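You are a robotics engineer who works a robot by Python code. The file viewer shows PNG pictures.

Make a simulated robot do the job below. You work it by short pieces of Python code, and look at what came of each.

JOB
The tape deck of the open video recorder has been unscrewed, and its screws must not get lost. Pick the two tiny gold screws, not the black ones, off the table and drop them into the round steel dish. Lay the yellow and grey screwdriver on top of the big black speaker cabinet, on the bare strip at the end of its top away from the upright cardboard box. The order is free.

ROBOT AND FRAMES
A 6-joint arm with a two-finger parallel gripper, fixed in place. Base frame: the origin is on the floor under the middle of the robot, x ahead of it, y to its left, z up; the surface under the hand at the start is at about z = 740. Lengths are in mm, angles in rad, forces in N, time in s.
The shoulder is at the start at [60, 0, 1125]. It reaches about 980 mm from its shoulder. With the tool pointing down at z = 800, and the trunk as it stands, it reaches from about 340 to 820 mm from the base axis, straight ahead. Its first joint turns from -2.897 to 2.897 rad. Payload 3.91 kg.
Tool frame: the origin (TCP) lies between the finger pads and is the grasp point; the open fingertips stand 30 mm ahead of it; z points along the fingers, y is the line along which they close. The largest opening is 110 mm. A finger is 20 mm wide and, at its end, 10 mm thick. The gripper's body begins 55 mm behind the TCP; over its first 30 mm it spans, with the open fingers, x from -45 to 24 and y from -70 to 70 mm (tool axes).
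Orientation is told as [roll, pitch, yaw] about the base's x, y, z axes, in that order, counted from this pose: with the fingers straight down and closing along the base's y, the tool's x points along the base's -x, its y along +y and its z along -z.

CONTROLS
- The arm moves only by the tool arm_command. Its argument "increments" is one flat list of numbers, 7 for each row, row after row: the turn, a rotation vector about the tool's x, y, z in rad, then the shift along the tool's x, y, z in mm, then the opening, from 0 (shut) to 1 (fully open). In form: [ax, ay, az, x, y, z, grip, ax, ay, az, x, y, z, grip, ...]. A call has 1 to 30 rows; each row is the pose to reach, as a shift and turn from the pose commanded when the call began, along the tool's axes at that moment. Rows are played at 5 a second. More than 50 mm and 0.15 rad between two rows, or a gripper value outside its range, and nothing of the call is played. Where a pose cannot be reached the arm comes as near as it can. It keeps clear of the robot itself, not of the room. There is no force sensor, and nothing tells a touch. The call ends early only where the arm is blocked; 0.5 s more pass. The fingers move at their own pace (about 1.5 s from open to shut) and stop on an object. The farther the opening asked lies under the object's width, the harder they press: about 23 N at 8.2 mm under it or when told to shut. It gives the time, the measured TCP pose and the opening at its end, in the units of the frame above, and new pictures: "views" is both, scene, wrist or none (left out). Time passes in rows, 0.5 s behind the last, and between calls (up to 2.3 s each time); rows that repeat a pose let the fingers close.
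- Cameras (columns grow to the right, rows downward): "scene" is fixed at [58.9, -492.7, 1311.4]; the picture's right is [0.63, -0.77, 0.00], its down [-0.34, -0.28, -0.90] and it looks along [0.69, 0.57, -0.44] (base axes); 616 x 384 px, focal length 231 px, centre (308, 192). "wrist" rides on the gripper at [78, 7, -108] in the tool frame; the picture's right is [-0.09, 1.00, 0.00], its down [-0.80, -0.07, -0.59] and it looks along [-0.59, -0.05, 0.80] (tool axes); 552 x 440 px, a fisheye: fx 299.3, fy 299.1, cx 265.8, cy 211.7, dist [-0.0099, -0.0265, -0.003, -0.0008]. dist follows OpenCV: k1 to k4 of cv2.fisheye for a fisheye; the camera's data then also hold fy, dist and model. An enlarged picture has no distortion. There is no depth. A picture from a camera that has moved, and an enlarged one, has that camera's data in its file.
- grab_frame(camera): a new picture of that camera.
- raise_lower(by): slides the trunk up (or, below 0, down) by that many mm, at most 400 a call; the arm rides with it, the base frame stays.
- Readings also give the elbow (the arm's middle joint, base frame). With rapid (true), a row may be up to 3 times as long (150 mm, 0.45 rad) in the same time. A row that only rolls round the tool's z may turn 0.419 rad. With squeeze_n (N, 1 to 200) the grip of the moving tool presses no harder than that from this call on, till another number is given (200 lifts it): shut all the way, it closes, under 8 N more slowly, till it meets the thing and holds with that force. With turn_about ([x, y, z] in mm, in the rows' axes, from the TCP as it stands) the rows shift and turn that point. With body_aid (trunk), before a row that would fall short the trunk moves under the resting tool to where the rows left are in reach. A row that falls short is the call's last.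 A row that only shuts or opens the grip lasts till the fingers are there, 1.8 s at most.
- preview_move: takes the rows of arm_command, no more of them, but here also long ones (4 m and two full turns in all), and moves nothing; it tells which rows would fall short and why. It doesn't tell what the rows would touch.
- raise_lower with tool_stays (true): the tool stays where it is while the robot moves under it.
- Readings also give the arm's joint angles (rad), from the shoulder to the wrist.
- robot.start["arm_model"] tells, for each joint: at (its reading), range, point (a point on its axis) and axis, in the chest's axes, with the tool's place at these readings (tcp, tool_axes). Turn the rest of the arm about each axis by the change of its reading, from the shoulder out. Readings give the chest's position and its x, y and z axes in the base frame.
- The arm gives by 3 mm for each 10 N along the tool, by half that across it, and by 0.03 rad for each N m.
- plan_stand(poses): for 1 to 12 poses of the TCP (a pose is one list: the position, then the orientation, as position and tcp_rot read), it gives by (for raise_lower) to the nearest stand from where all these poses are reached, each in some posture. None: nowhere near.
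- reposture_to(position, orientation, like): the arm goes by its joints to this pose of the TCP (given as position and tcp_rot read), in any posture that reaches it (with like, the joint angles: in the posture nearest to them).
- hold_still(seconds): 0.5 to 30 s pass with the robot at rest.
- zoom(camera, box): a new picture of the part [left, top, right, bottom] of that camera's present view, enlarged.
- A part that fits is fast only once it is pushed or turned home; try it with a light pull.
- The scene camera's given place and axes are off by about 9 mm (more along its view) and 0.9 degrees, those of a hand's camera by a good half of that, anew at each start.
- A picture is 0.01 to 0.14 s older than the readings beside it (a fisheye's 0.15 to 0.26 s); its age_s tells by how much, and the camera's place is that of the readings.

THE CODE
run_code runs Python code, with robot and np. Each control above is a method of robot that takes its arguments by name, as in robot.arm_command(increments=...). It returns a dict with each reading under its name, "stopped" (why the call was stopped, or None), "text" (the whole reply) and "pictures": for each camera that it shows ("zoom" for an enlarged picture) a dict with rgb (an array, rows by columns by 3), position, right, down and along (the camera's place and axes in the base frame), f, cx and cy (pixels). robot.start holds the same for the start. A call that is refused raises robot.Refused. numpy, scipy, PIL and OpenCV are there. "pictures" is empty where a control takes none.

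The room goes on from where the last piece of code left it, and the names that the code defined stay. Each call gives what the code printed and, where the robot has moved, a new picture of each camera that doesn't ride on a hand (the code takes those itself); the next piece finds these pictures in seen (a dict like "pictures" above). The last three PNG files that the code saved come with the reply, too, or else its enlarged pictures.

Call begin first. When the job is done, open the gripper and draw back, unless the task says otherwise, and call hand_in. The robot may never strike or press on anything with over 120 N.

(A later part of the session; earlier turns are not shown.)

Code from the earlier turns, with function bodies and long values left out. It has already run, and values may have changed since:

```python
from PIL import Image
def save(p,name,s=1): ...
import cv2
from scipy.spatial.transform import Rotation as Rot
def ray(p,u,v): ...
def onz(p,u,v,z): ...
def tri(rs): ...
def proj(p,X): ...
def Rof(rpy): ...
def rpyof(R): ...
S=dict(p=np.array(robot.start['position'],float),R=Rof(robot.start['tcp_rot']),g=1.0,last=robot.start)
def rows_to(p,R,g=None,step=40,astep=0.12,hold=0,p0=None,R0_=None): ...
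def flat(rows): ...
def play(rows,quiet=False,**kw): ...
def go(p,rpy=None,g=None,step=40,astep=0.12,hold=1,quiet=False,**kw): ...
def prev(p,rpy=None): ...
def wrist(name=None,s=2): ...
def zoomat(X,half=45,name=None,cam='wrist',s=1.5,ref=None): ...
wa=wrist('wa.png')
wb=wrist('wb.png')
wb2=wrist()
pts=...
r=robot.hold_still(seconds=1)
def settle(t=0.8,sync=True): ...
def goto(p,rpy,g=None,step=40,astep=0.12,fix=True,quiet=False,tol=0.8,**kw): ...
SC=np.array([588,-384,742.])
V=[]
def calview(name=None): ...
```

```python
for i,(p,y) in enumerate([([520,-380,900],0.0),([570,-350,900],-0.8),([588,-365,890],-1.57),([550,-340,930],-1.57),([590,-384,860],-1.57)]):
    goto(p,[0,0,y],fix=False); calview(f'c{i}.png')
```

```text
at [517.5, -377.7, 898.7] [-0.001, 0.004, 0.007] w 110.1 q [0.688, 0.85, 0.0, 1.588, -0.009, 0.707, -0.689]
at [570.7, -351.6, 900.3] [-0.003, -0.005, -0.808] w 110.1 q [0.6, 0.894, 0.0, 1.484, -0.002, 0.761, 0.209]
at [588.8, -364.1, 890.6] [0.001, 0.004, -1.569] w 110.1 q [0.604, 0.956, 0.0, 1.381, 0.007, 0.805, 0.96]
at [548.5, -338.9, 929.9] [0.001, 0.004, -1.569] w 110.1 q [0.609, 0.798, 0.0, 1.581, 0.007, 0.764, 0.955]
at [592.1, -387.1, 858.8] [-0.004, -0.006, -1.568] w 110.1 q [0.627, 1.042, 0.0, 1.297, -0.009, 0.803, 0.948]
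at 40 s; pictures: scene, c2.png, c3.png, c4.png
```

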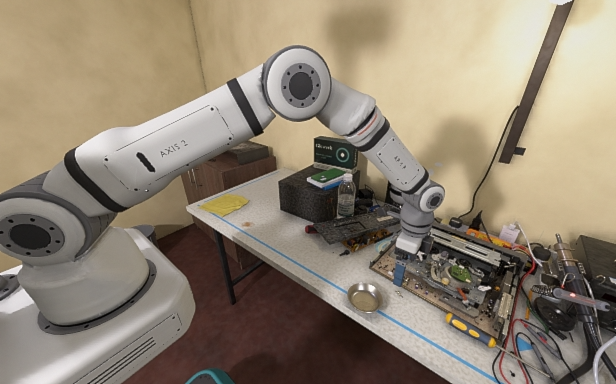

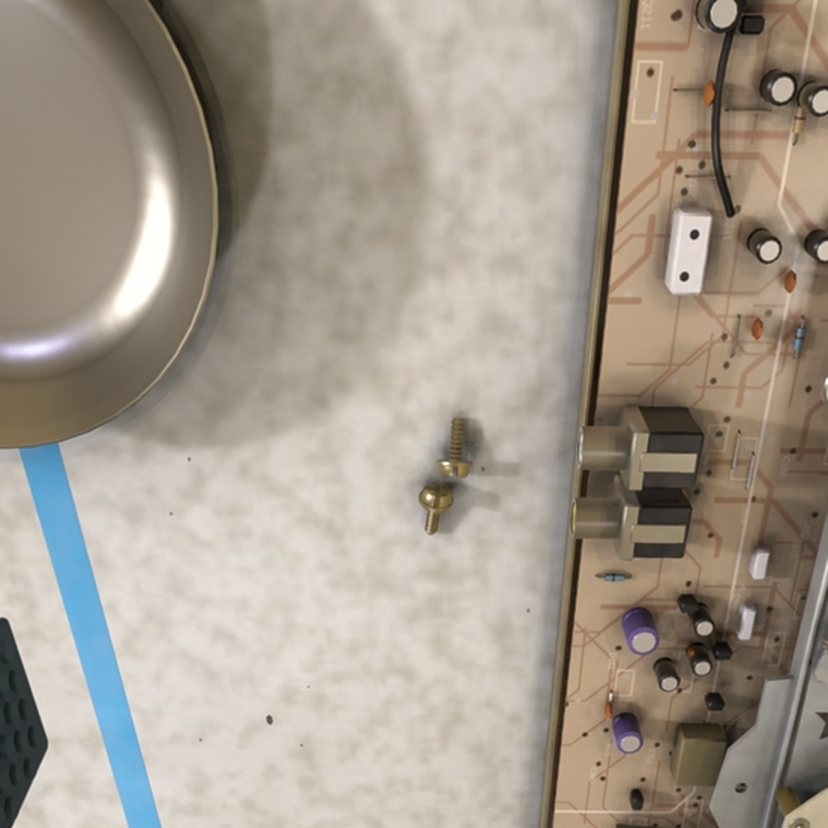

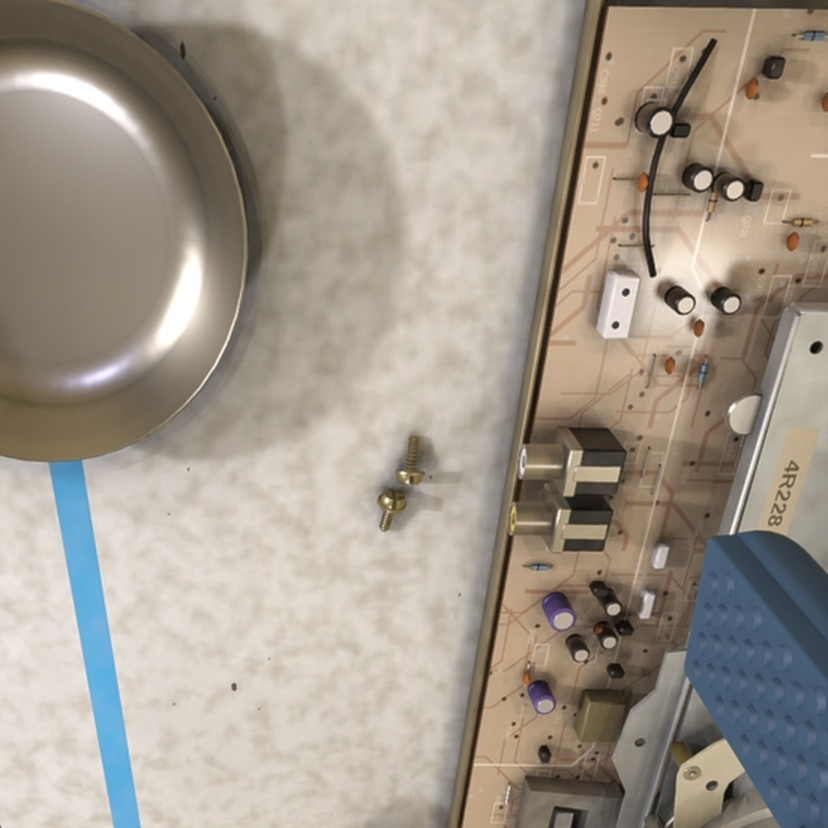

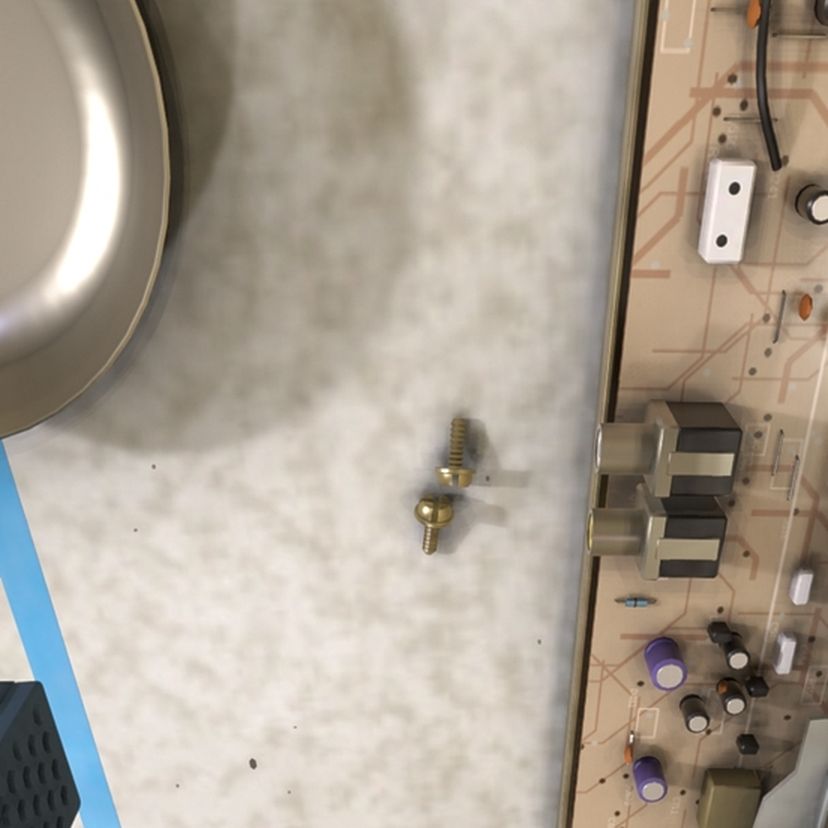

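```python
from scipy.optimize import least_squares
from scipy.sparse import lil_matrix
def ortho(p,c,half=100,res=0.3,z=745):
    n=int(2*half/res); a=(np.arange(n)-n/2)*res
    Y,X=np.meshgrid(c[1]+a,c[0]+a)   # rows: +x, cols:+y
    P=np.stack([X,Y,np.full_like(X,z)],-1)-p['position']
    zc=P@p['along']; u=p['cx']+p['f']*(P@p['right'])/zc; v=p['cy']+p['f']*(P@p['down'])/zc
    im=cv2.remap(p['rgb'],u.astype('f'),v.astype('f'),cv2.INTER_CUBIC)
    H,W=p['rgb'].shape[:2]
    m=((u>4)&(u<W-5)&(v>4)&(v<H-5))
    return im,u,v,m
sift=cv2.SIFT_create(contrastThreshold=0.012)
def feats(p,c=SC,half=110,z=745):
    im,u,v,m=ortho(p,c,half,z=z)
    g=cv2.cvtColor(im,cv2.COLOR_RGB2GRAY)
    kp,de=sift.detectAndCompute(g,m.astype('uint8')*255)
    xy=np.array([k.pt for k in kp],'f')
    uv=np.stack([cv2.remap(u.astype('f'),xy[None,:,0],xy[None,:,1],cv2.INTER_LINEAR)[0],cv2.remap(v.astype('f'),xy[None,:,0],xy[None,:,1],cv2.INTER_LINEAR)[0]],1)
    return dict(xy=xy,uv=uv,de=de,ang=np.array([k.angle for k in kp]))
F=[feats(p) for p in V]; print([len(f['xy']) for f in F])
bf=cv2.BFMatcher()
def match(fa,fb,pa,pb):
    ms=[a for a,b in bf.knnMatch(fa['de'],fb['de'],k=2) if a.distance<0.7*b.distance]
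    ms=[m for m in ms if np.linalg.norm(fa['xy'][m.queryIdx]-fb['xy'][m.trainIdx])<110 and abs((fa['ang'][m.queryIdx]-fb['ang'][m.trainIdx]+180)%360-180)<25]
    if len(ms)<12: return []
    A=np.array([fa['uv'][m.queryIdx] for m in ms]);B=np.array([fb['uv'][m.trainIdx] for m in ms])
    _,mk=cv2.findFundamentalMat(A,B,cv2.FM_RANSAC,1.0,0.999)
    return [(m.queryIdx,m.trainIdx) for m,k in zip(ms,mk.ravel()) if k] if mk is not None else []
def build(V,F):
    par={}
    def find(a):
        while par.setdefault(a,a)!=a: a=par[a]
        return a
    key=lambda i,k:(i,round(float(F[i]['uv'][k][0]),2),round(float(F[i]['uv'][k][1]),2))
    for i in range(len(V)):
        for j in range(i+1,len(V)):
            for a,b in match(F[i],F[j],V[i],V[j]): par[find(key(i,a))]=find(key(j,b))
    T={}
    for k in list(par): T.setdefault(find(k),[]).append(k)
    return [t for t in T.values() if len(t)>=4 and len({k[0] for k in t})==len(t)]
T=build(V,F); print(len(T),np.bincount([k[0] for t in T for k in t]))
for p in V:
    Rc=np.stack([p['right'],p['down'],p['along']],1)
    print(p['Rt'].T@(p['position']-p['tcp']),Rot.from_matrix(p['Rt'].T@Rc).as_rotvec()*1000,p['f'],p['cx'],p['cy'])
```

```text
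[2930, 2892, 2790, 2454, 3179, 2681, 2424, 2133, 2840, 1575]
875 [583 635 585 499 575 537 609 543 628 403]
[  77.48    6.56 -109.17] [-482.25 -525.62 1596.43] 714.0 281.6 598.8
[  77.54    6.34 -107.79] [-481.13 -526.41 1597.67] 768.2 271.8 542.8
[  78.47    7.54 -108.86] [-481.53 -525.07 1599.53] 801.8 245.5 467.8
[  78.67    6.62 -108.63] [-479.97 -527.79 1599.99] 759.1 265.0 553.5
[  78.35    8.45 -108.5 ] [-478.82 -527.25 1595.19] 769.6 392.3 496.0
[  77.48    7.03 -107.8 ] [-480.78 -525.59 1596.82] 829.0 278.4 393.1
[  77.37    7.46 -108.01] [-482.38 -523.15 1597.95] 791.0 301.7 494.4
[  77.62    6.75 -107.78] [-482.62 -525.27 1596.15] 776.9 275.3 525.3
[  77.33    7.15 -110.78] [-482.24 -526.01 1596.36] 754.5 145.6 513.1
[  77.53    5.78 -109.49] [-482.07 -524.9  1598.84] 749.4 288.3 563.6
at 40 s; pictures: none, as the robot has not moved
```

```python
def camR(p): 
    M=np.stack([p['right'],p['down'],p['along']],1); U,_,Wt=np.linalg.svd(M); return U@Wt
def BA(V,T,sp=0.5,sr=0.0015,maxT=500):
    T=sorted(T,key=lambda t:-len(t))[:maxT]
    X0=np.array([tri([ray(V[i],u,v) for i,u,v in t])[0] for t in T])
    ob=np.array([(j,i,u,v) for j,t in enumerate(T) for i,u,v in t]); J=ob[:,0].astype(int); I=ob[:,1].astype(int)
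    n=len(V); Rs=np.array([camR(p) for p in V]); Ps=np.array([p['position'] for p in V]); f=np.array([p['f'] for p in V]); c=np.array([[p['cx'],p['cy']] for p in V])
    def unpack(x):
        he=x[:6]; d=x[6:6+6*n].reshape(n,6); X=x[6+6*n:].reshape(-1,3)
        R=Rot.from_rotvec(d[:,3:]*1e-3).as_matrix()@Rs@Rot.from_rotvec(he[3:]*1e-3).as_matrix(); P=Ps+Rs@he[:3]+d[:,:3]
        return he,d,X,R,P
    def res(x):
        he,d,X,R,P=unpack(x)
        q=np.einsum('nji,nj->ni',R[I],X[J]-P[I]); e=(q[:,:2]/q[:,2:]*f[I,None]+c[I]-ob[:,2:])/0.4
        a=np.sqrt(2*np.log1p((e**2).sum(1)/2)/((e**2).sum(1)+1e-12))
        return np.r_[(e*a[:,None]).ravel(),(d[:,:3]/sp).ravel(),(d[:,3:]/(sr*1e3)).ravel(),he[:3]/4,he[3:]/10]
    x=np.r_[np.zeros(6+6*n),X0.ravel()]
    import scipy.sparse as sps, scipy.sparse.linalg as spl
    # Gauss-Newton with IRLS, numeric jacobians by groups
    def raw(x):
        he,d,X,R,P=unpack(x)
        q=np.einsum('nji,nj->ni',R[I],X[J]-P[I]); return (q[:,:2]/q[:,2:]*f[I,None]+c[I]-ob[:,2:])/0.4
    m=len(ob); N=len(x)
    pri=np.r_[np.full(3,1/4),np.full(3,1/10),np.tile(np.r_[np.full(3,1/sp),np.full(3,1/(sr*1e3))],n),np.full(N-6-6*n,1e-4)]
    for it in range(25):
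        e=raw(x); s=max(1.5,30*0.5**it); wt=1/np.sqrt(1+(e**2).sum(1)/s**2)
        rr=[];cc=[];vv=[]; ar=np.arange(m)
        def add(idx,col):
            y=x.copy(); y[idx]+=1e-4; de=(raw(y)-e)/1e-4*wt[:,None]
            for k in range(2): rr.append(2*ar+k);cc.append(col);vv.append(de[:,k])
        for k in range(6): add([k],np.full(m,k)); add(6+6*np.arange(n)+k,6+6*I+k)
        for k in range(3): add(6+6*n+3*np.arange(len(T))+k,6+6*n+3*J+k)
        A=sps.csr_matrix((np.concatenate(vv),(np.concatenate(rr),np.concatenate(cc))),shape=(2*m,N))
        H=(A.T@A+sps.diags(pri**2)).tocsc(); xp=x.copy(); xp[6+6*n:]=0
        x=x-spl.spsolve(H,A.T@(e*wt[:,None]).ravel()+pri**2*xp)
    e=np.linalg.norm(raw(x),axis=1)*0.4
    he,d,X,R,P=unpack(x)
    cov=np.array([spl.spsolve(H,np.eye(N)[k])[k] for k in range(6)])
    pe=np.array([e[J==j].max() for j in range(len(T))])
    print('median px',np.median(e),'he',he,'sd',np.sqrt(cov))
    return dict(he=he,d=d,X=X,R=R,P=P,pe=pe,T=T)
B=BA(V,T)
print(B['d'])
X=B['X'][B['pe']<1.2]
tb=X[(X[:,0]<600)&(X[:,2]<748)&(X[:,2]>730)]
print(len(tb),np.percentile(tb[:,2],[5,25,50,75,95]))
A=np.c_[tb[:,:2]-SC[:2],np.ones(len(tb))]; print(np.linalg.lstsq(A,tb[:,2],rcond=None)[0]*[1000,1000,1])
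for p,R,P in zip(V,B['R'],B['P']): print(p['Rt'].T@(P-p['tcp']),Rot.from_matrix(p['Rt'].T@R).as_rotvec()*1000)
```

```text
median px 0.1606050363650021 he [-4.42  2.39  1.85 -1.   -7.75  2.71] sd [0.58 2.39 3.21 0.6  3.2  4.33]
[[-0.11  0.23 -0.11  0.46 -0.13 -1.32]
 [ 0.   -0.43  0.18  1.46 -0.22 -0.46]
 [ 0.51  0.25  0.53 -0.57 -1.57  0.13]
 [-0.19 -0.32  0.65  0.66 -0.13  0.17]
 [ 0.02  0.28  0.82  0.55  1.12 -1.35]
 [-0.17  0.14  0.37 -0.59 -0.38 -0.61]
 [-0.46 -0.07 -0.33 -0.48  0.26  7.14]
 [-0.21  0.21  0.1   1.08  0.35 -2.05]
 [ 0.25 -0.35 -1.26  0.92 -0.43 -1.36]
 [ 0.35  0.05 -0.95  0.77  0.51 -0.44]]
238 [746.58 746.66 746.71 746.76 746.94]
[  0.23   0.27 746.73]
[  74.96    2.13 -108.99] [-478.07 -532.   1602.64]
[  74.92    1.23 -107.91] [-477.93 -531.8  1603.38]
[  75.33    2.66 -109.31] [-476.59 -532.94 1603.6 ]
[  76.38    2.14 -109.22] [-476.07 -534.55 1604.49]
[  75.44    3.76 -109.27] [-475.48 -533.43 1601.58]
[  75.03    2.5  -108.1 ] [-476.15 -532.75 1601.96]
[  75.01    2.41 -107.6 ] [-479.19 -527.64 1595.76]
[  75.21    1.87 -107.82] [-476.7  -531.58 1602.99]
[  74.35    2.73 -109.46] [-477.18 -531.62 1602.79]
[  74.97    1.46 -108.47] [-476.58 -531.07 1604.03]
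at 40 s; pictures: none, as the robot has not moved
```

```python
goto([570,-370,930],[0,0,-1.57],fix=False)
def tiltview(yaw,tx,ty,dist=170):
    R=Rot.from_rotvec([tx,ty,0]).as_matrix()@Rof([0,0,yaw])
    p=SC+np.array([-10,0,0])-R[:,2]*dist
    goto(p,R,fix=False); calview(f'c{len(V)%3}.png')
tiltview(-1.57,0.5,0,190)
tiltview(-1.57,-0.45,0,200)
tiltview(-1.57,0,-0.5,200)
tiltview(-0.7,0,-0.5,200)
tiltview(0,0,-0.5,200)
tiltview(0,0.45,0,210)
tiltview(0,-0.45,0,210)
```

```text
at [571.0, -366.6, 931.2] [0.003, 0.0, -1.57] w 110.1 q [0.625, 0.862, 0.0, 1.445, 0.003, 0.833, 0.942]
at [574.8, -475.3, 908.0] [0.002, 0.504, -1.572] w 110.1 q [0.84, 1.454, 0.0, 0.344, 0.335, 1.723, 0.719]
at [579.4, -299.1, 922.2] [0.0, -0.449, -1.567] w 110.1 q [0.384, 0.784, 0.0, 1.719, -0.778, 0.607, 1.827]
at [480.5, -381.3, 920.1] [0.499, -0.003, -1.571] w 110.1 q [0.867, 0.703, 0.0, 1.937, 1.185, 0.405, -0.387]
at [480.5, -384.9, 916.1] [0.338, -0.373, -0.766] w 110.1 q [0.873, 0.717, 0.0, 1.92, 1.171, 0.41, -1.244]
at [482.5, -386.0, 916.6] [0.001, -0.497, 0.004] w 110.1 q [0.869, 0.717, 0.0, 1.918, 1.161, 0.41, -1.937]
at [579.0, -473.7, 930.2] [0.445, -0.004, -0.004] w 110.1 q [0.826, 1.339, 0.0, 0.51, 0.3, 1.625, -0.857]
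at [579.1, -292.9, 934.3] [-0.444, -0.004, 0.002] w 110.1 q [0.377, 0.757, 0.0, 1.731, -0.761, 0.618, 0.246]
at 61 s; pictures: scene, c2.png, c0.png, c1.png
```

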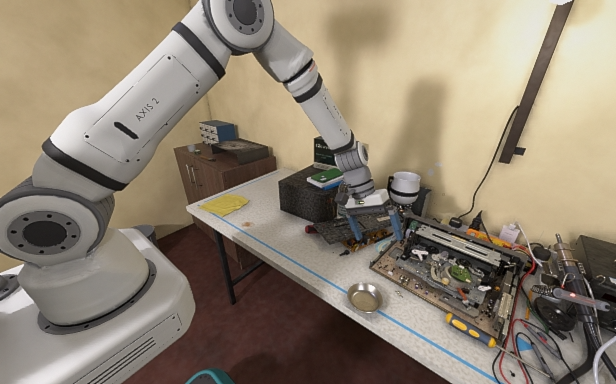

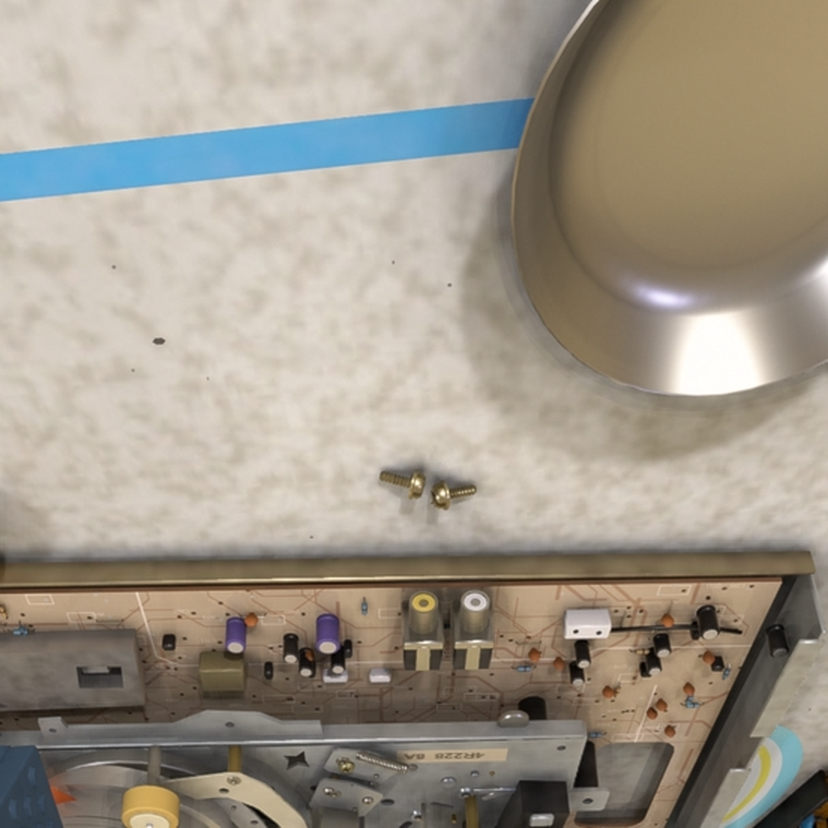

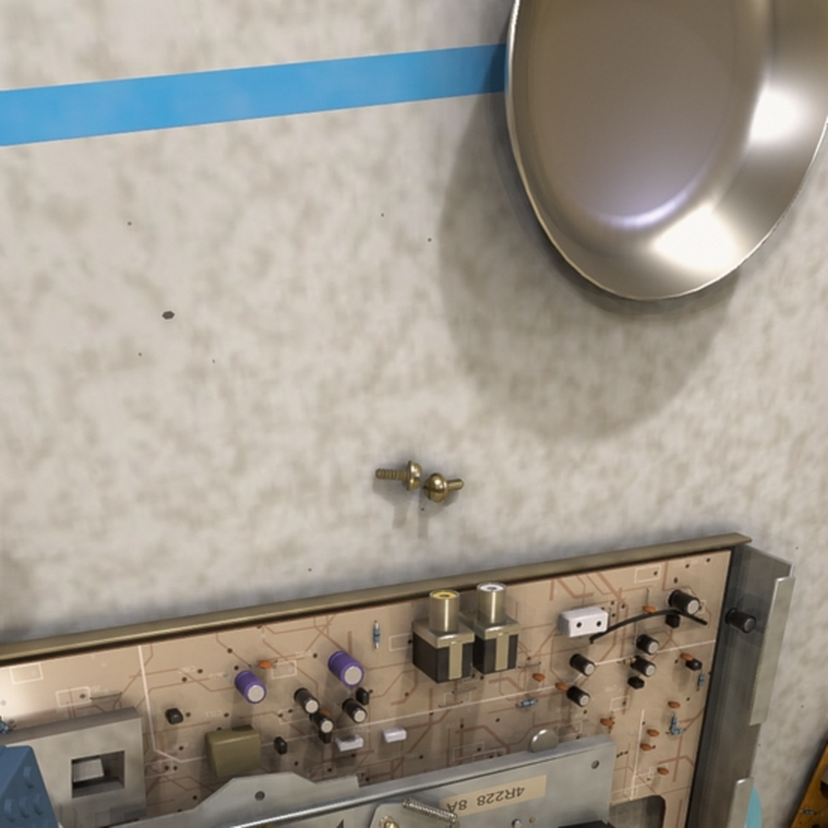

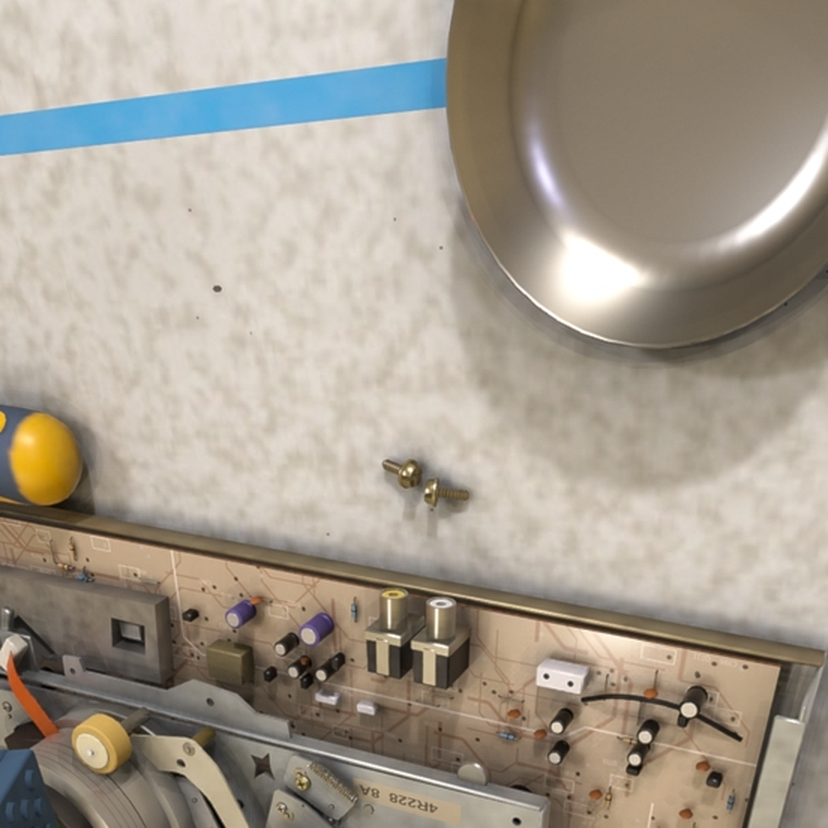

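```python
goto([570,-384,920],[0,0,-0.5],fix=False)
goto([580,-384,900],[0,0,-1.57],fix=False)
F=F+[feats(p) for p in V[len(F):]]
T=build(V,F); print(len(T),np.bincount([k[0] for t in T for k in t]))
B=BA(V,T,sp=0.6,sr=0.0018,maxT=700)
print(B['d'])
X=B['X'][B['pe']<1.2]
tb=X[(X[:,0]<600)&(X[:,2]<752)&(X[:,2]>730)]
print(len(tb),np.percentile(tb[:,2],[5,25,50,75,95]))
tb=tb[abs(tb[:,2]-np.median(tb[:,2]))<0.6]
A=np.c_[tb[:,:2]-SC[:2],np.ones(len(tb))]; print(np.linalg.lstsq(A,tb[:,2],rcond=None)[0]*[1000,1000,1])
HE=np.array([np.r_[p['Rt'].T@(P-p['tcp']),Rot.from_matrix(p['Rt'].T@R).as_rotvec()*1000] for p,R,P in zip(V,B['R'],B['P'])]); print(HE.mean(0),HE.std(0))
```

```text
at [569.4, -382.5, 918.5] [-0.003, 0.0, -0.498] w 110.1 q [0.646, 0.901, 0.0, 1.405, -0.002, 0.834, -0.145]
at [580.0, -387.1, 901.7] [-0.006, 0.0, -1.572] w 110.1 q [0.637, 0.953, 0.0, 1.353, -0.003, 0.841, 0.939]
1441 [781 800 766 616 794 709 751 651 819 458 742 662 789 698 598 773 853]
median px 0.16717573194661262 he [-5.24 -1.27  6.55 -1.37 -2.61 -4.46] sd [0.21 0.47 1.08 0.54 0.85 1.03]
[[-0.04  0.28 -0.31  0.34  0.02 -0.71]
 [ 0.18 -0.44 -0.06  1.63  0.05  0.29]
 [ 0.92  0.24  0.34 -0.93 -1.08  0.79]
 [-0.17 -0.1   0.42  0.22 -0.26  0.84]
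 [ 0.43  0.04  0.63  0.12  1.27 -0.68]
 [-0.06 -0.26  0.13 -0.83 -0.04  0.  ]
 [-0.63 -0.11 -0.6  -0.36  0.21  7.88]
 [-0.3   0.14 -0.15  1.37  0.09 -1.37]
 [ 0.1  -0.62 -1.55  0.7  -0.09 -0.88]
 [ 0.54  0.06 -1.25  0.97  0.34  0.25]
 [ 0.14  0.29  0.49 -0.78 -0.13  0.1 ]
 [ 0.2   0.41  0.63  0.27 -0.24  1.35]
 [ 0.09 -0.55 -0.5  -0.09 -0.26 -1.88]
 [-0.1  -0.25  1.16 -0.26 -1.44 -0.85]
 [-1.06  0.32 -0.27  1.23 -0.27 -6.75]
 [-0.19  0.78  0.59  0.45 -1.2   0.57]
 [-0.06 -0.2   0.29 -0.07  1.46 -0.58]]
288 [740.21 740.27 740.3  740.33 740.41]
[  0.04  -0.03 740.3 ]
[  75.14    1.47 -102.38 -479.02 -529.6  1593.59] [0.6  0.6  0.64 1.41 1.82 1.9 ]
at 67 s; pictures: scene
```

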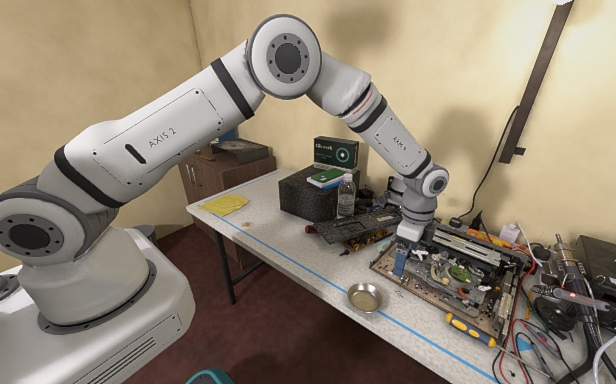

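```python
he_p=HE.mean(0)[:3]; he_R=Rot.from_rotvec(HE.mean(0)[3:]*1e-3).as_matrix(); HEC=B['he'].copy()
def setpose(p,R,P):
    q=dict(p); q['right'],q['down'],q['along']=R[:,0],R[:,1],R[:,2]; q['position']=P; return q
def corr(p):
    R=camR(p); return setpose(p,R@Rot.from_rotvec(HEC[3:]*1e-3).as_matrix(),p['position']+R@HEC[:3])
def intool(p): return setpose(p,he_R,he_p)
VC=[setpose(p,R,P) for p,R,P in zip(V,B['R'],B['P'])]
MAP=dict(X=[],de=[])
def tipzoom(name=None,half=50,ctr=(0,0,30),marks=True,s=1.8):
    f=wrist(); z=zoomat(np.array(ctr,float),half=half,ref=intool(f))
    im=cv2.resize(z['rgb'],None,fx=s,fy=s,interpolation=cv2.INTER_CUBIC); wd=S['last']['width']
    if marks:
        for sx in(-10,10):
            for y in (-wd/2-10,-wd/2,wd/2,wd/2+10):
                u,v=(proj(intool(z),[sx,y,30])+0.5)*s-0.5; cv2.circle(im,(int(round(u)),int(round(v))),3,(255,0,0),-1)
    if name: Image.fromarray(im).save(name)
    return z
go(S['p'],S['R'],g=20/110,hold=6); settle()
t20=tipzoom('t20.png',half=65,ctr=(0,0,22))
go(S['p'],S['R'],g=0,hold=4); settle()
t0=tipzoom('t0.png',half=65,ctr=(0,0,22))
ims=[ortho(VC[i],SC,half=25,res=0.1,z=743)[0] for i in (1,3,7,9)]
Image.fromarray(np.vstack([np.hstack(ims[:2]),np.hstack(ims[2:])])).save('o.png')
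```

```text
pos [580.2, -386.7, 901.6] rot [-0.006, 0.0, -1.574] w 20.4 err [ 0.2  0.4 -0.1] aerr(mrad) [ 0.  0. -2.] q [0.637, 0.953, 0.0, 1.353, -0.003, 0.841, 0.939]
pos [580.3, -386.7, 901.3] rot [-0.006, 0.0, -1.574] w 0.1 err [ 0.1  0.  -0.3] aerr(mrad) [0. 0. 0.] q [0.637, 0.955, 0.0, 1.351, -0.005, 0.841, 0.939]
at 73 s; pictures: scene, t20.png, t0.png, o.png
```

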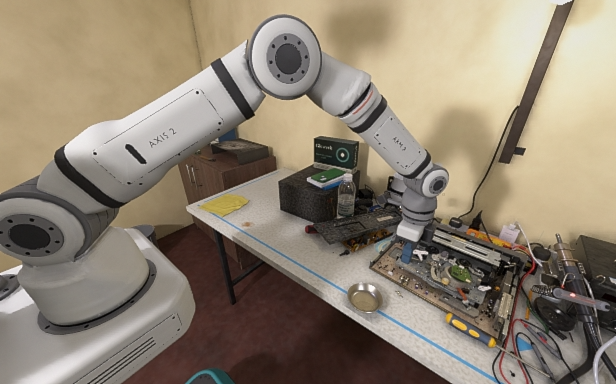

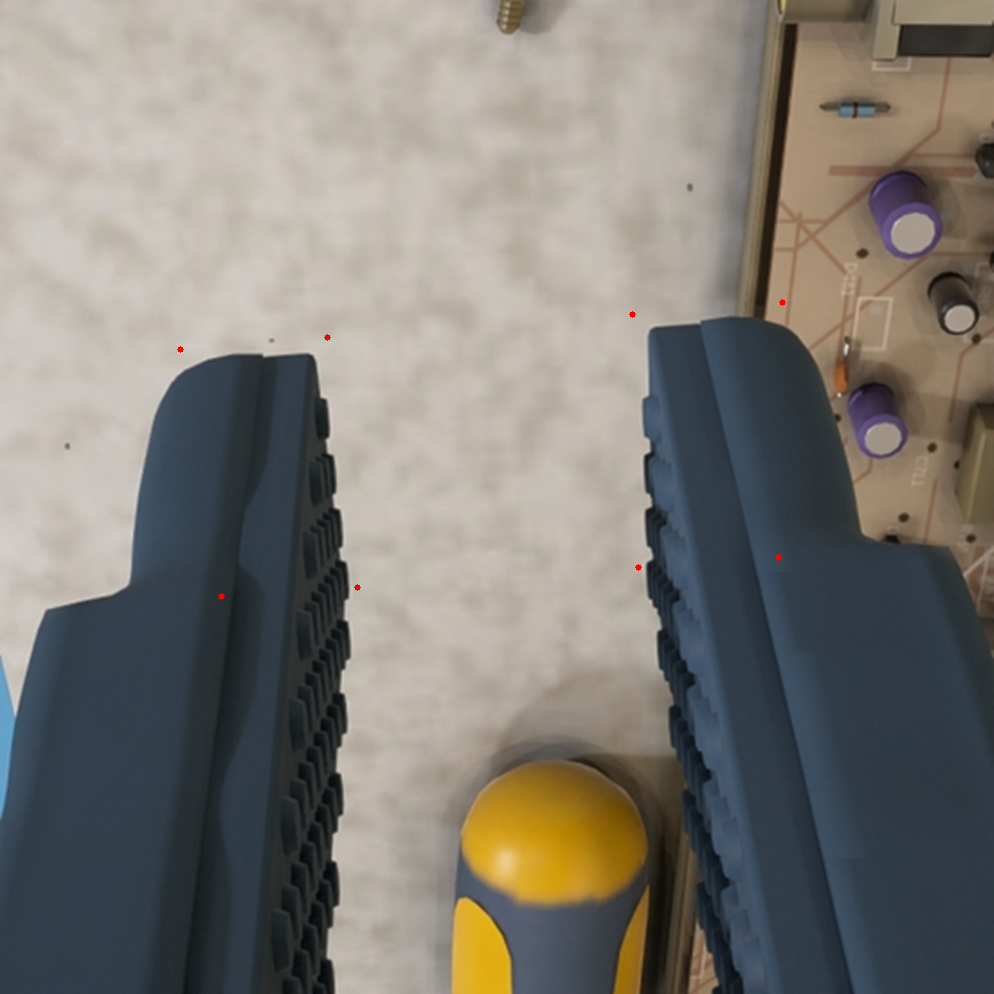

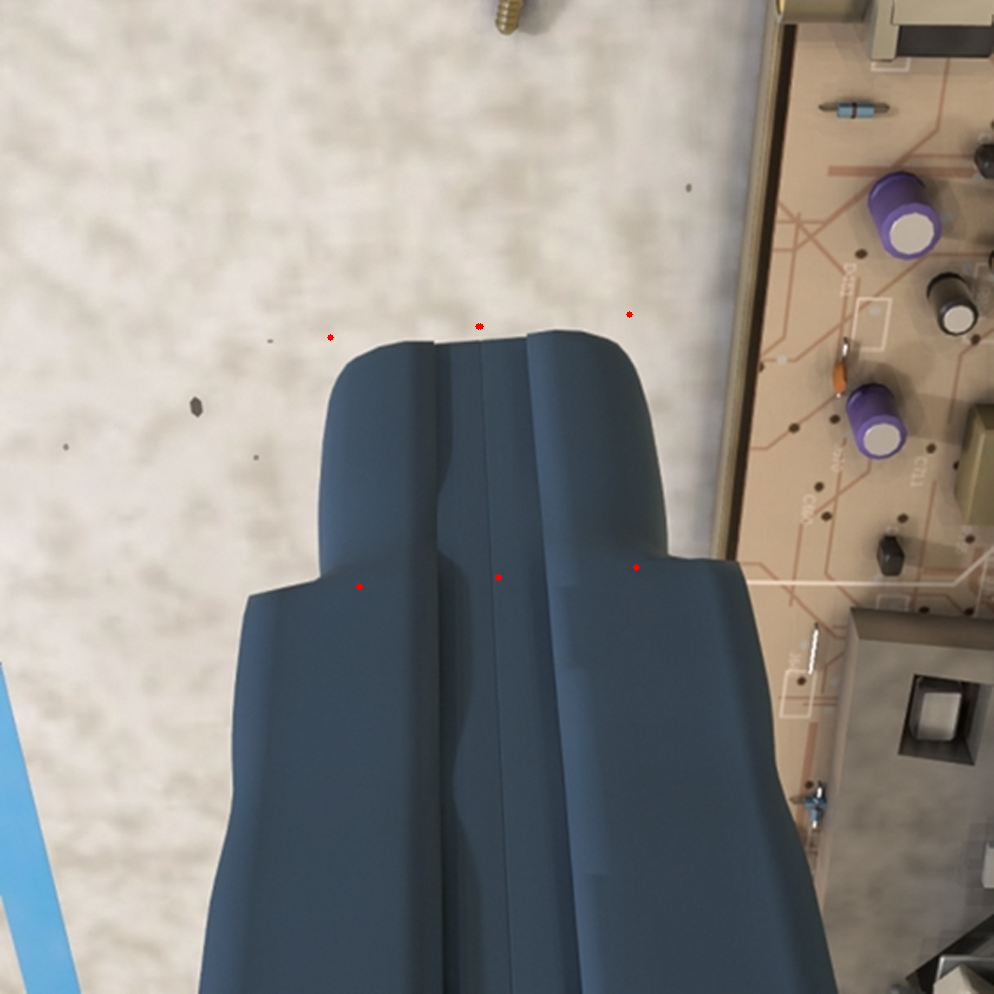

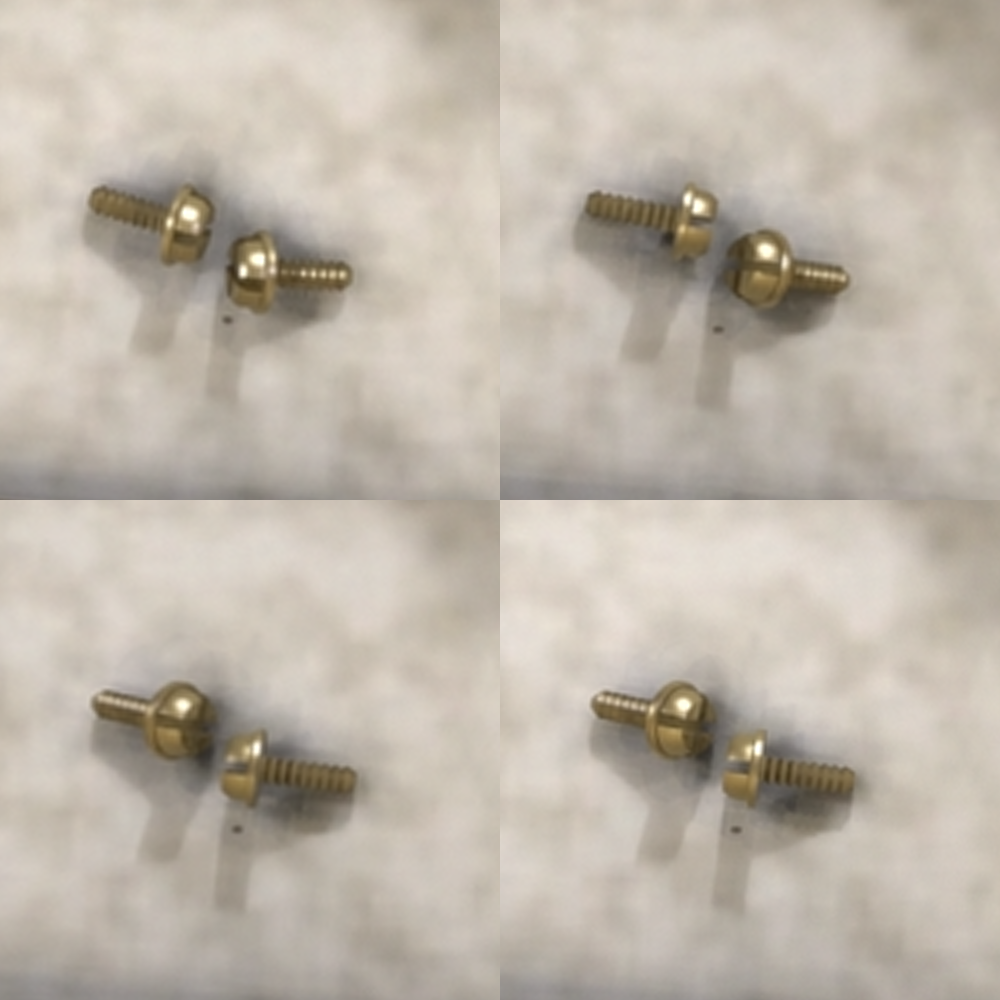

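```python
def onplane(p,u,v,ax,val):
    o,d=ray(p,u,v); return o+d*(val-o[ax])/d[ax]
un=lambda a,s:((a[0]+0.5)/s-0.5,(a[1]+0.5)/s-0.5)
for a in [(262,354),(316,358),(702,320),(650,330),(130,588),(47,608),(860,538),(950,548)]:
    print(a,onplane(intool(t20),*un(a,1.8),0,9.5))
def triV(obs,s=1.5): return tri([ray(VC[i],*un(a,s)) for i,a in obs.items()])
# V idx: 2=c1(yaw .8),3=c2,4=c3, 7,8,9, 14,15,16
print('yellow jack',triV({2:(342,543),14:(424,602),15:(444,595),16:(394,594),8:(513,518)}))
print('white jack',triV({2:(386,584),14:(476,601),15:(492,589),16:(442,604),8:(522,461)}))
print('tipA',triV({3:(429,514),7:(458,418),9:(458,419),14:(476,490),15:(463,484),16:(469,495)}))
print('tipB',triV({3:(455,397),7:(431,534),9:(429,554),14:(380,476),15:(376,473),16:(383,465)}))
print('corner',triV({2:(632,787),14:(812,556),15:(749,538),16:(823,655)}))
X=B['X'][B['pe']<1.2]
for x0 in range(600,720,10):
    m=(X[:,0]>=x0)&(X[:,0]<x0+10)
    if m.any(): print(x0,m.sum(),np.percentile(X[m,2],[5,50,100]))
go(S['p'],S['R'],g=60/110,hold=6); settle()
t60=tipzoom('t60.png',half=100,ctr=(0,0,10))
save(ortho(VC[3],[610,-384],half=50,res=0.1,z=752)[0],'o.png')
```

```text
(262, 354) [  9.5  -14.65  29.28]
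(316, 358) [  9.5  -10.96  28.09]
(702, 320) [ 9.5  14.81 29.33]
(650, 330) [ 9.5  11.29 28.46]
(130, 588) [  9.5  -20.57   1.21]
(47, 608) [  9.5  -25.15  -0.27]
(860, 538) [ 9.5  20.65  1.05]
(950, 548) [ 9.5  25.3  -0.63]
yellow jack (array([ 614.17, -390.74,  760.25]), [0.1741497891875279, 0.10534600532071314, 0.05128411532402042, 0.07945635862740272, 0.18595908322144586])
white jack (array([ 615.74, -375.66,  760.19]), [0.3233102976862374, 0.1982335229291721, 0.3795652078471357, 0.18761572790270808, 0.3106889667464869])
tipA (array([ 591.08, -373.83,  742.1 ]), [0.06916545447714517, 0.15686757799502662, 0.25274836503981685, 0.014656671927832786, 0.14286494847554948, 0.35844713996071975])
tipB (array([ 583.33, -400.06,  742.05]), [0.05181602986953219, 0.12409076203753003, 0.18041289907178057, 0.16811741588173199, 0.2482765322953558, 0.29734543625544646])
corner (array([ 626.67, -272.95,  745.36]), [1.0958613733900433, 1.022599095099887, 2.2615968631788226, 0.3151288593894416])
600 26 [740.18 740.3  740.51]
610 48 [740.24 751.36 751.71]
620 70 [751.25 751.38 768.14]
630 46 [751.23 751.39 758.49]
640 54 [751.28 751.38 751.66]
650 57 [751.25 751.41 771.61]
660 27 [751.32 751.39 751.52]
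670 13 [751.34 751.39 774.81]
680 1 [751.41 751.41 751.41]
pos [579.3, -384.9, 900.2] rot [-0.003, -0.005, -1.572] w 59.8 err [-1.   1.8 -1.1] aerr(mrad) [-5.01 -2.99  2.01] q [0.635, 0.949, 0.0, 1.361, -0.007, 0.829, 0.942]
at 76 s; pictures: scene, t60.png, o.png
```

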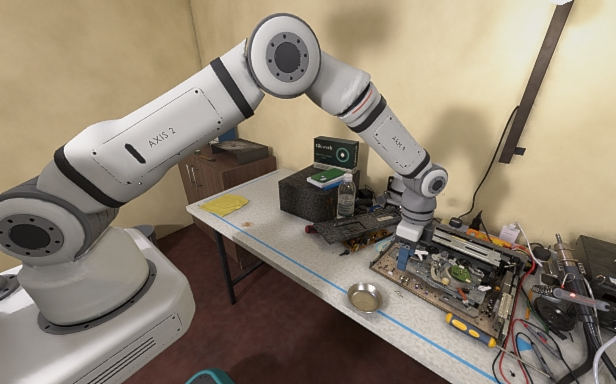

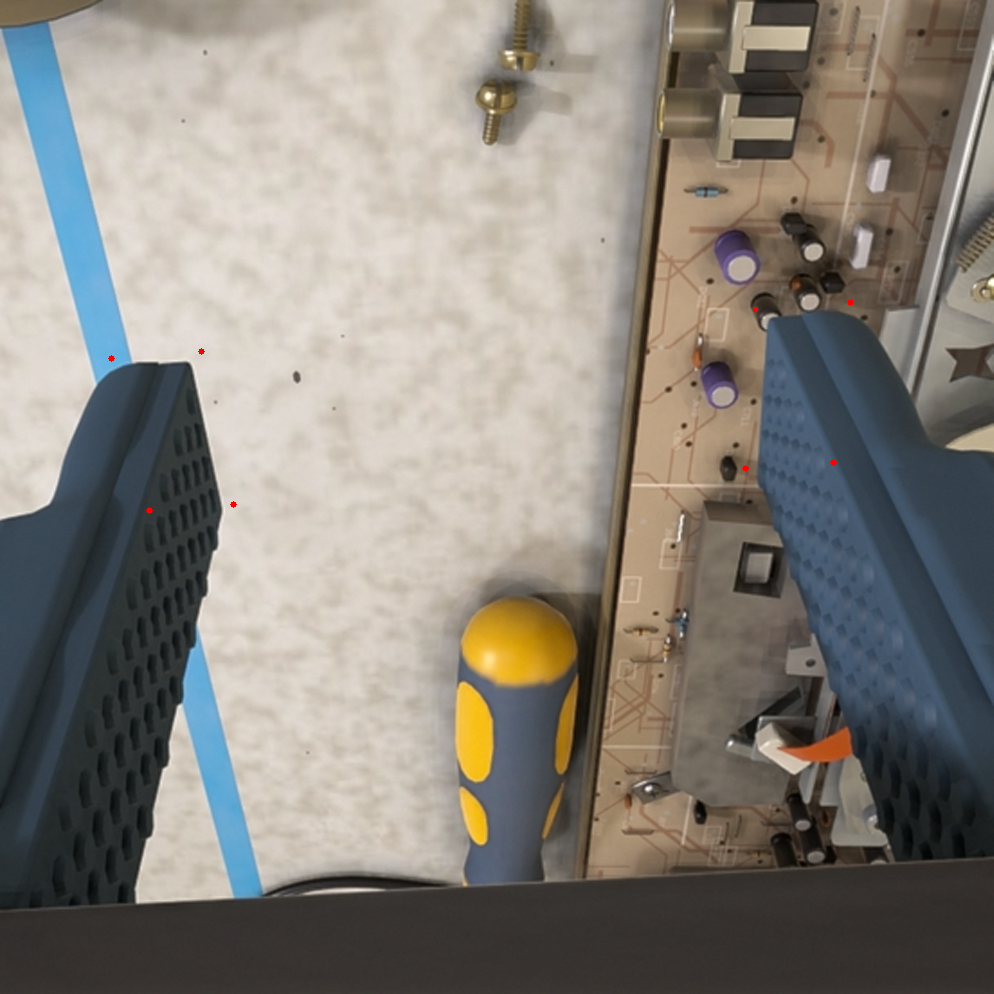

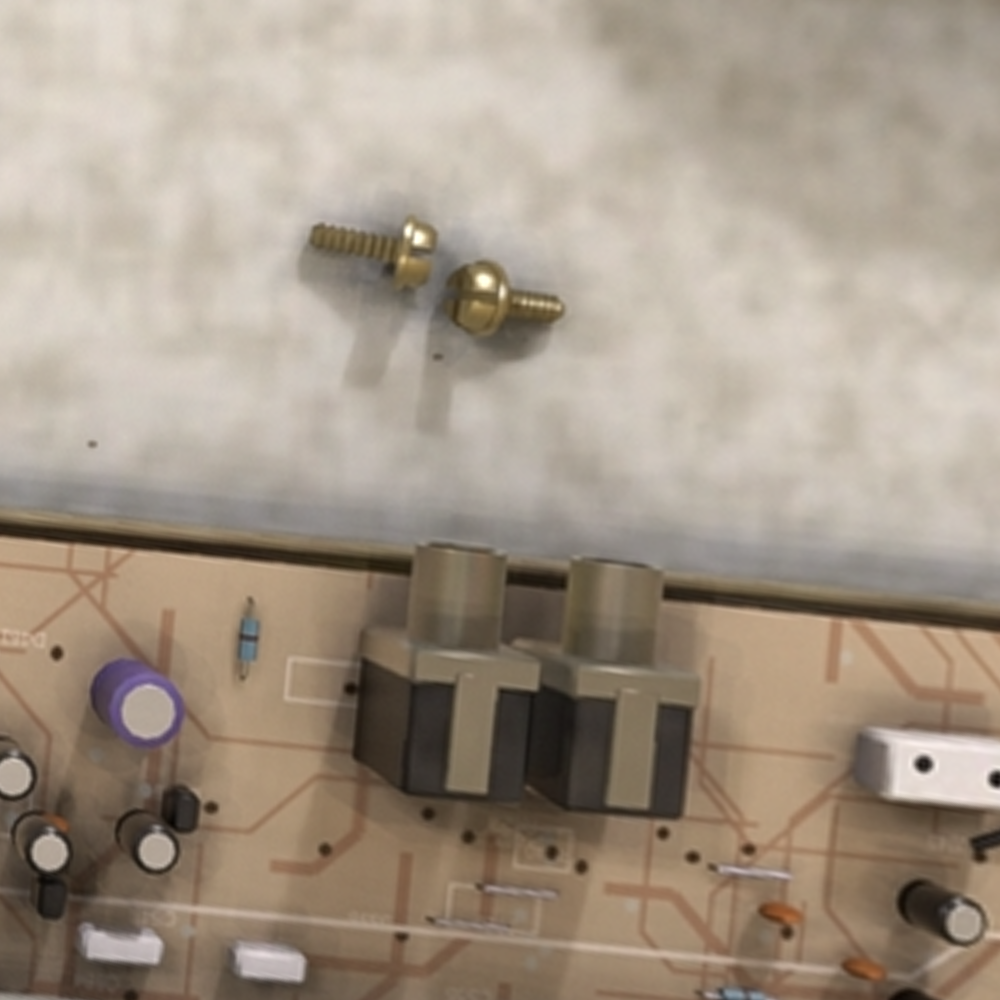

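```python
def fr(p,a,s,dy):
    o,d=ray(intool(p),*un(a,s)); return o-np.array([0,dy,0]),d
print(tri([fr(t20,(262,354),1.8,-10.2),fr(t60,(159,364),1.8,-29.9)]))
print(tri([fr(t20,(702,320),1.8,10.2),fr(t60,(799,315),1.8,29.9)]))
a=[fr(t20,(262,354),1.8,-10.2),fr(t60,(159,364),1.8,-29.9)]
# pose from the table-plane map
def mkmap(idx):
    Xs=[];D=[]
    for i in idx:
        f=feats(VC[i],z=740.3)
        for uv,de in zip(f['uv'],f['de']):
            P=onz(VC[i],uv[0],uv[1],740.3)
            if P[0]<608+0.1*(P[1]+384) and np.hypot(P[0]-505,P[1]+310)>62 and np.hypot(P[0]-587,P[1]+387)>18 and P[1]>-490: Xs.append(P);D.append(de)
    return np.array(Xs),np.array(D)
MX,MD=mkmap([3,7,9,1,5])
good=[j for j in range(len(B['T'])) if B['pe'][j]<1.0]
PX=[];PD=[]
for j in good:
    if B['X'][j][2]<745: continue
    for i,u,v in B['T'][j]:
        if i in (1,3,7,9):
            k=np.argmin(np.linalg.norm(F[i]['uv']-[u,v],axis=1)); PX.append(B['X'][j]); PD.append(F[i]['de'][k])
MX=np.vstack([MX,PX]); MD=np.vstack([MD,PD]); print(len(MX),len(PX))
from scipy.spatial import cKDTree
kd=cKDTree(MX[:,:2])
def locate(z,verbose=True):
    c=corr(z); f=feats(c,z=742)
    P3=[];P2=[]
    for uv,de in zip(f['uv'],f['de']):
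        P=onz(c,uv[0],uv[1],742); nb=kd.query_ball_point(P[:2],9)
        if not nb: continue
        dd=np.linalg.norm(MD[nb]-de,axis=1); k=np.argmin(dd)
        if dd[k]<230: P3.append(MX[nb[k]]);P2.append(uv)
    P3=np.array(P3);P2=np.array(P2,float); R=camR(c)
    def res(x,s):
        Rr=Rot.from_rotvec(x[3:]*1e-3).as_matrix()@R; q=(P3-c['position']-x[:3])@Rr
        return q[:,:2]/q[:,2:]*z['f']+[z['cx'],z['cy']]-P2
    x=np.zeros(6)
    for s in (6,3,1.5,0.8):
        x=least_squares(lambda x:np.r_[res(x,s).ravel(),x[:3]/2*0.5,x[3:]/5*0.5],x,loss='cauchy',f_scale=s).x
    e=np.linalg.norm(res(x,1),axis=1); Rr=Rot.from_rotvec(x[3:]*1e-3).as_matrix()@R; Pc=c['position']+x[:3]
    Rt=Rr@he_R.T; tcp=Pc-Rt@he_p; tip=tcp+Rt[:,2]*30
    if verbose: print('inl',(e<1.5).sum(),'/',len(e),'tcp',tcp,'tip',tip,'rpy',rpyof(Rt)*1000,'read',z['tcp'])
    out=setpose(z,Rr,Pc); out['tip']=tip; out['tcpv']=tcp; out['Rv']=Rt; out['n']=(e<1.5).sum(); return out
L=locate(zoomat(SC,half=90))
```

```text
(array([10.01, -4.3 , 27.99]), [0.11618771187132702, 0.11618771187132233])
(array([ 9.16,  4.66, 29.74]), [0.12267351134632272, 0.12267351134632022])
2678 695
inl 452 / 501 tcp [ 579.59 -385.36  900.47] tip [ 579.54 -385.56  870.47] rpy [   -1.65    -6.55 -1573.59] read [ 579.3 -384.9  900.2]
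at 76 s; pictures: 129_zoom.png
```

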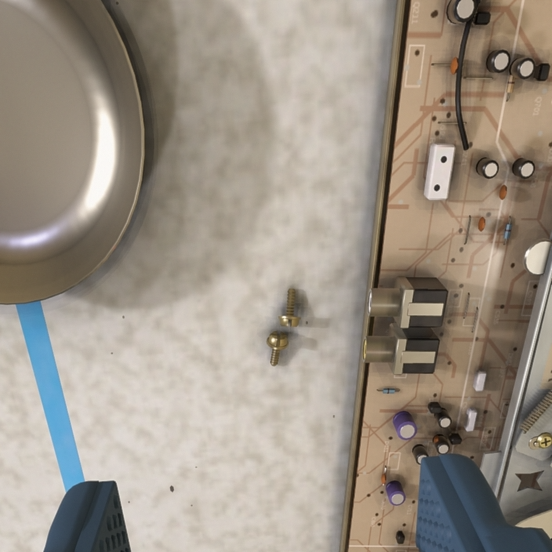

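```python
yawB=-1.745; RB=Rof([0,0,yawB]); tgtB=np.array([584.1,-397.7])
go(S['p'],S['R'],g=18/110,hold=4,quiet=True)
goto([*tgtB,830],RB,fix=False,step=25)
goto([*tgtB,795],RB,fix=False,step=15)
def look(name='l.png',half=75,ctr=(8,0,38),s=1.8):
    f=wrist(); z=zoomat(np.array(ctr,float),half=half,ref=intool(f)); L=locate(z)
    if name: save(z,name,s)
    return L
L=look()
```

```text
at [585.4, -399.2, 829.6] [-0.004, 0.005, -1.744] w 18.5 q [0.651, 1.101, 0.0, 1.265, 0.003, 0.78, 1.089]
at [582.1, -396.9, 797.2] [0.004, 0.001, -1.744] w 18.5 q [0.649, 1.15, 0.0, 1.265, 0.002, 0.723, 1.094]
inl 11 / 14 tcp [ 581.79 -396.53  796.5 ] tip [ 581.99 -396.65  766.5 ] rpy [    7.29    -2.97 -1742.14] read [ 582.1 -396.9  797.2]
at 81 s; pictures: scene, l.png
```

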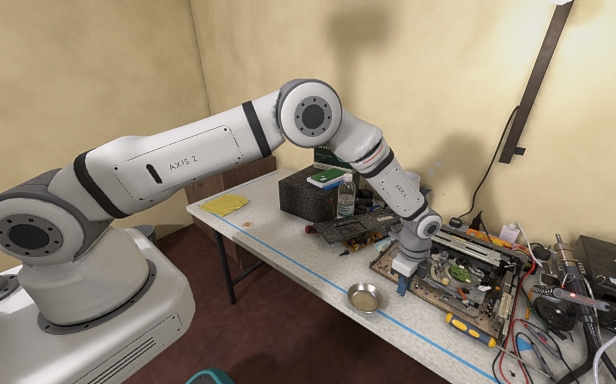

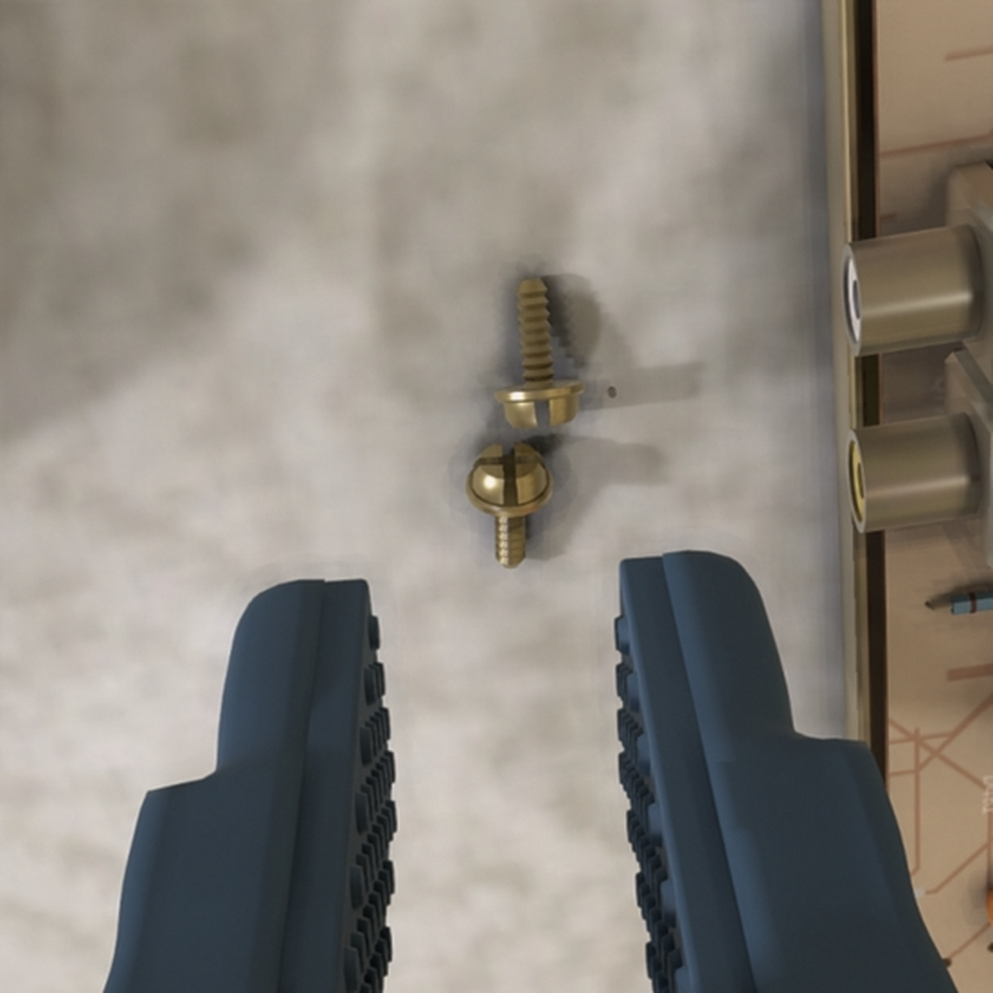

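```python
def look(name='l.png',half=60,ctr=(8,0,32),s=1.8):
    f=wrist(); zw=zoomat(np.array([25.,0,40]),half=150,ref=intool(f)); L=locate(zw)
    z=zoomat(np.array(ctr,float),half=half,ref=intool(f)); z=setpose(z,camR(L),L['position'])
    if name: save(z,name,s)
    L['z']=z
    return L
def nudge(d,hold=1,n=1,g=None,**kw):
    d=np.array(d,float)
    go(S['p']+d,S['R'],g=g,step=max(np.linalg.norm(d)/n+1e-3,0.01),hold=hold,quiet=True,**kw); r=settle(); print('read',r['position'],r['tcp_rot'],r['width']); return r
L=look(None)
nudge(np.r_[tgtB,752]-L['tip'],n=3)
L=look()
```

```text
inl 207 / 261 tcp [ 582.13 -396.84  796.41] tip [ 582.2  -396.9   766.41] rpy [    2.55    -1.39 -1743.74] read [ 582.1 -396.9  797.2]
read [584.7, -397.0, 782.0] [0.004, 0.001, -1.744] 18.5
inl 209 / 258 tcp [ 585.12 -397.86  781.63] tip [ 585.19 -397.92  751.63] rpy [    2.49    -1.65 -1744.02] read [ 584.7 -397.   782. ]
at 83 s; pictures: scene, l.png
```

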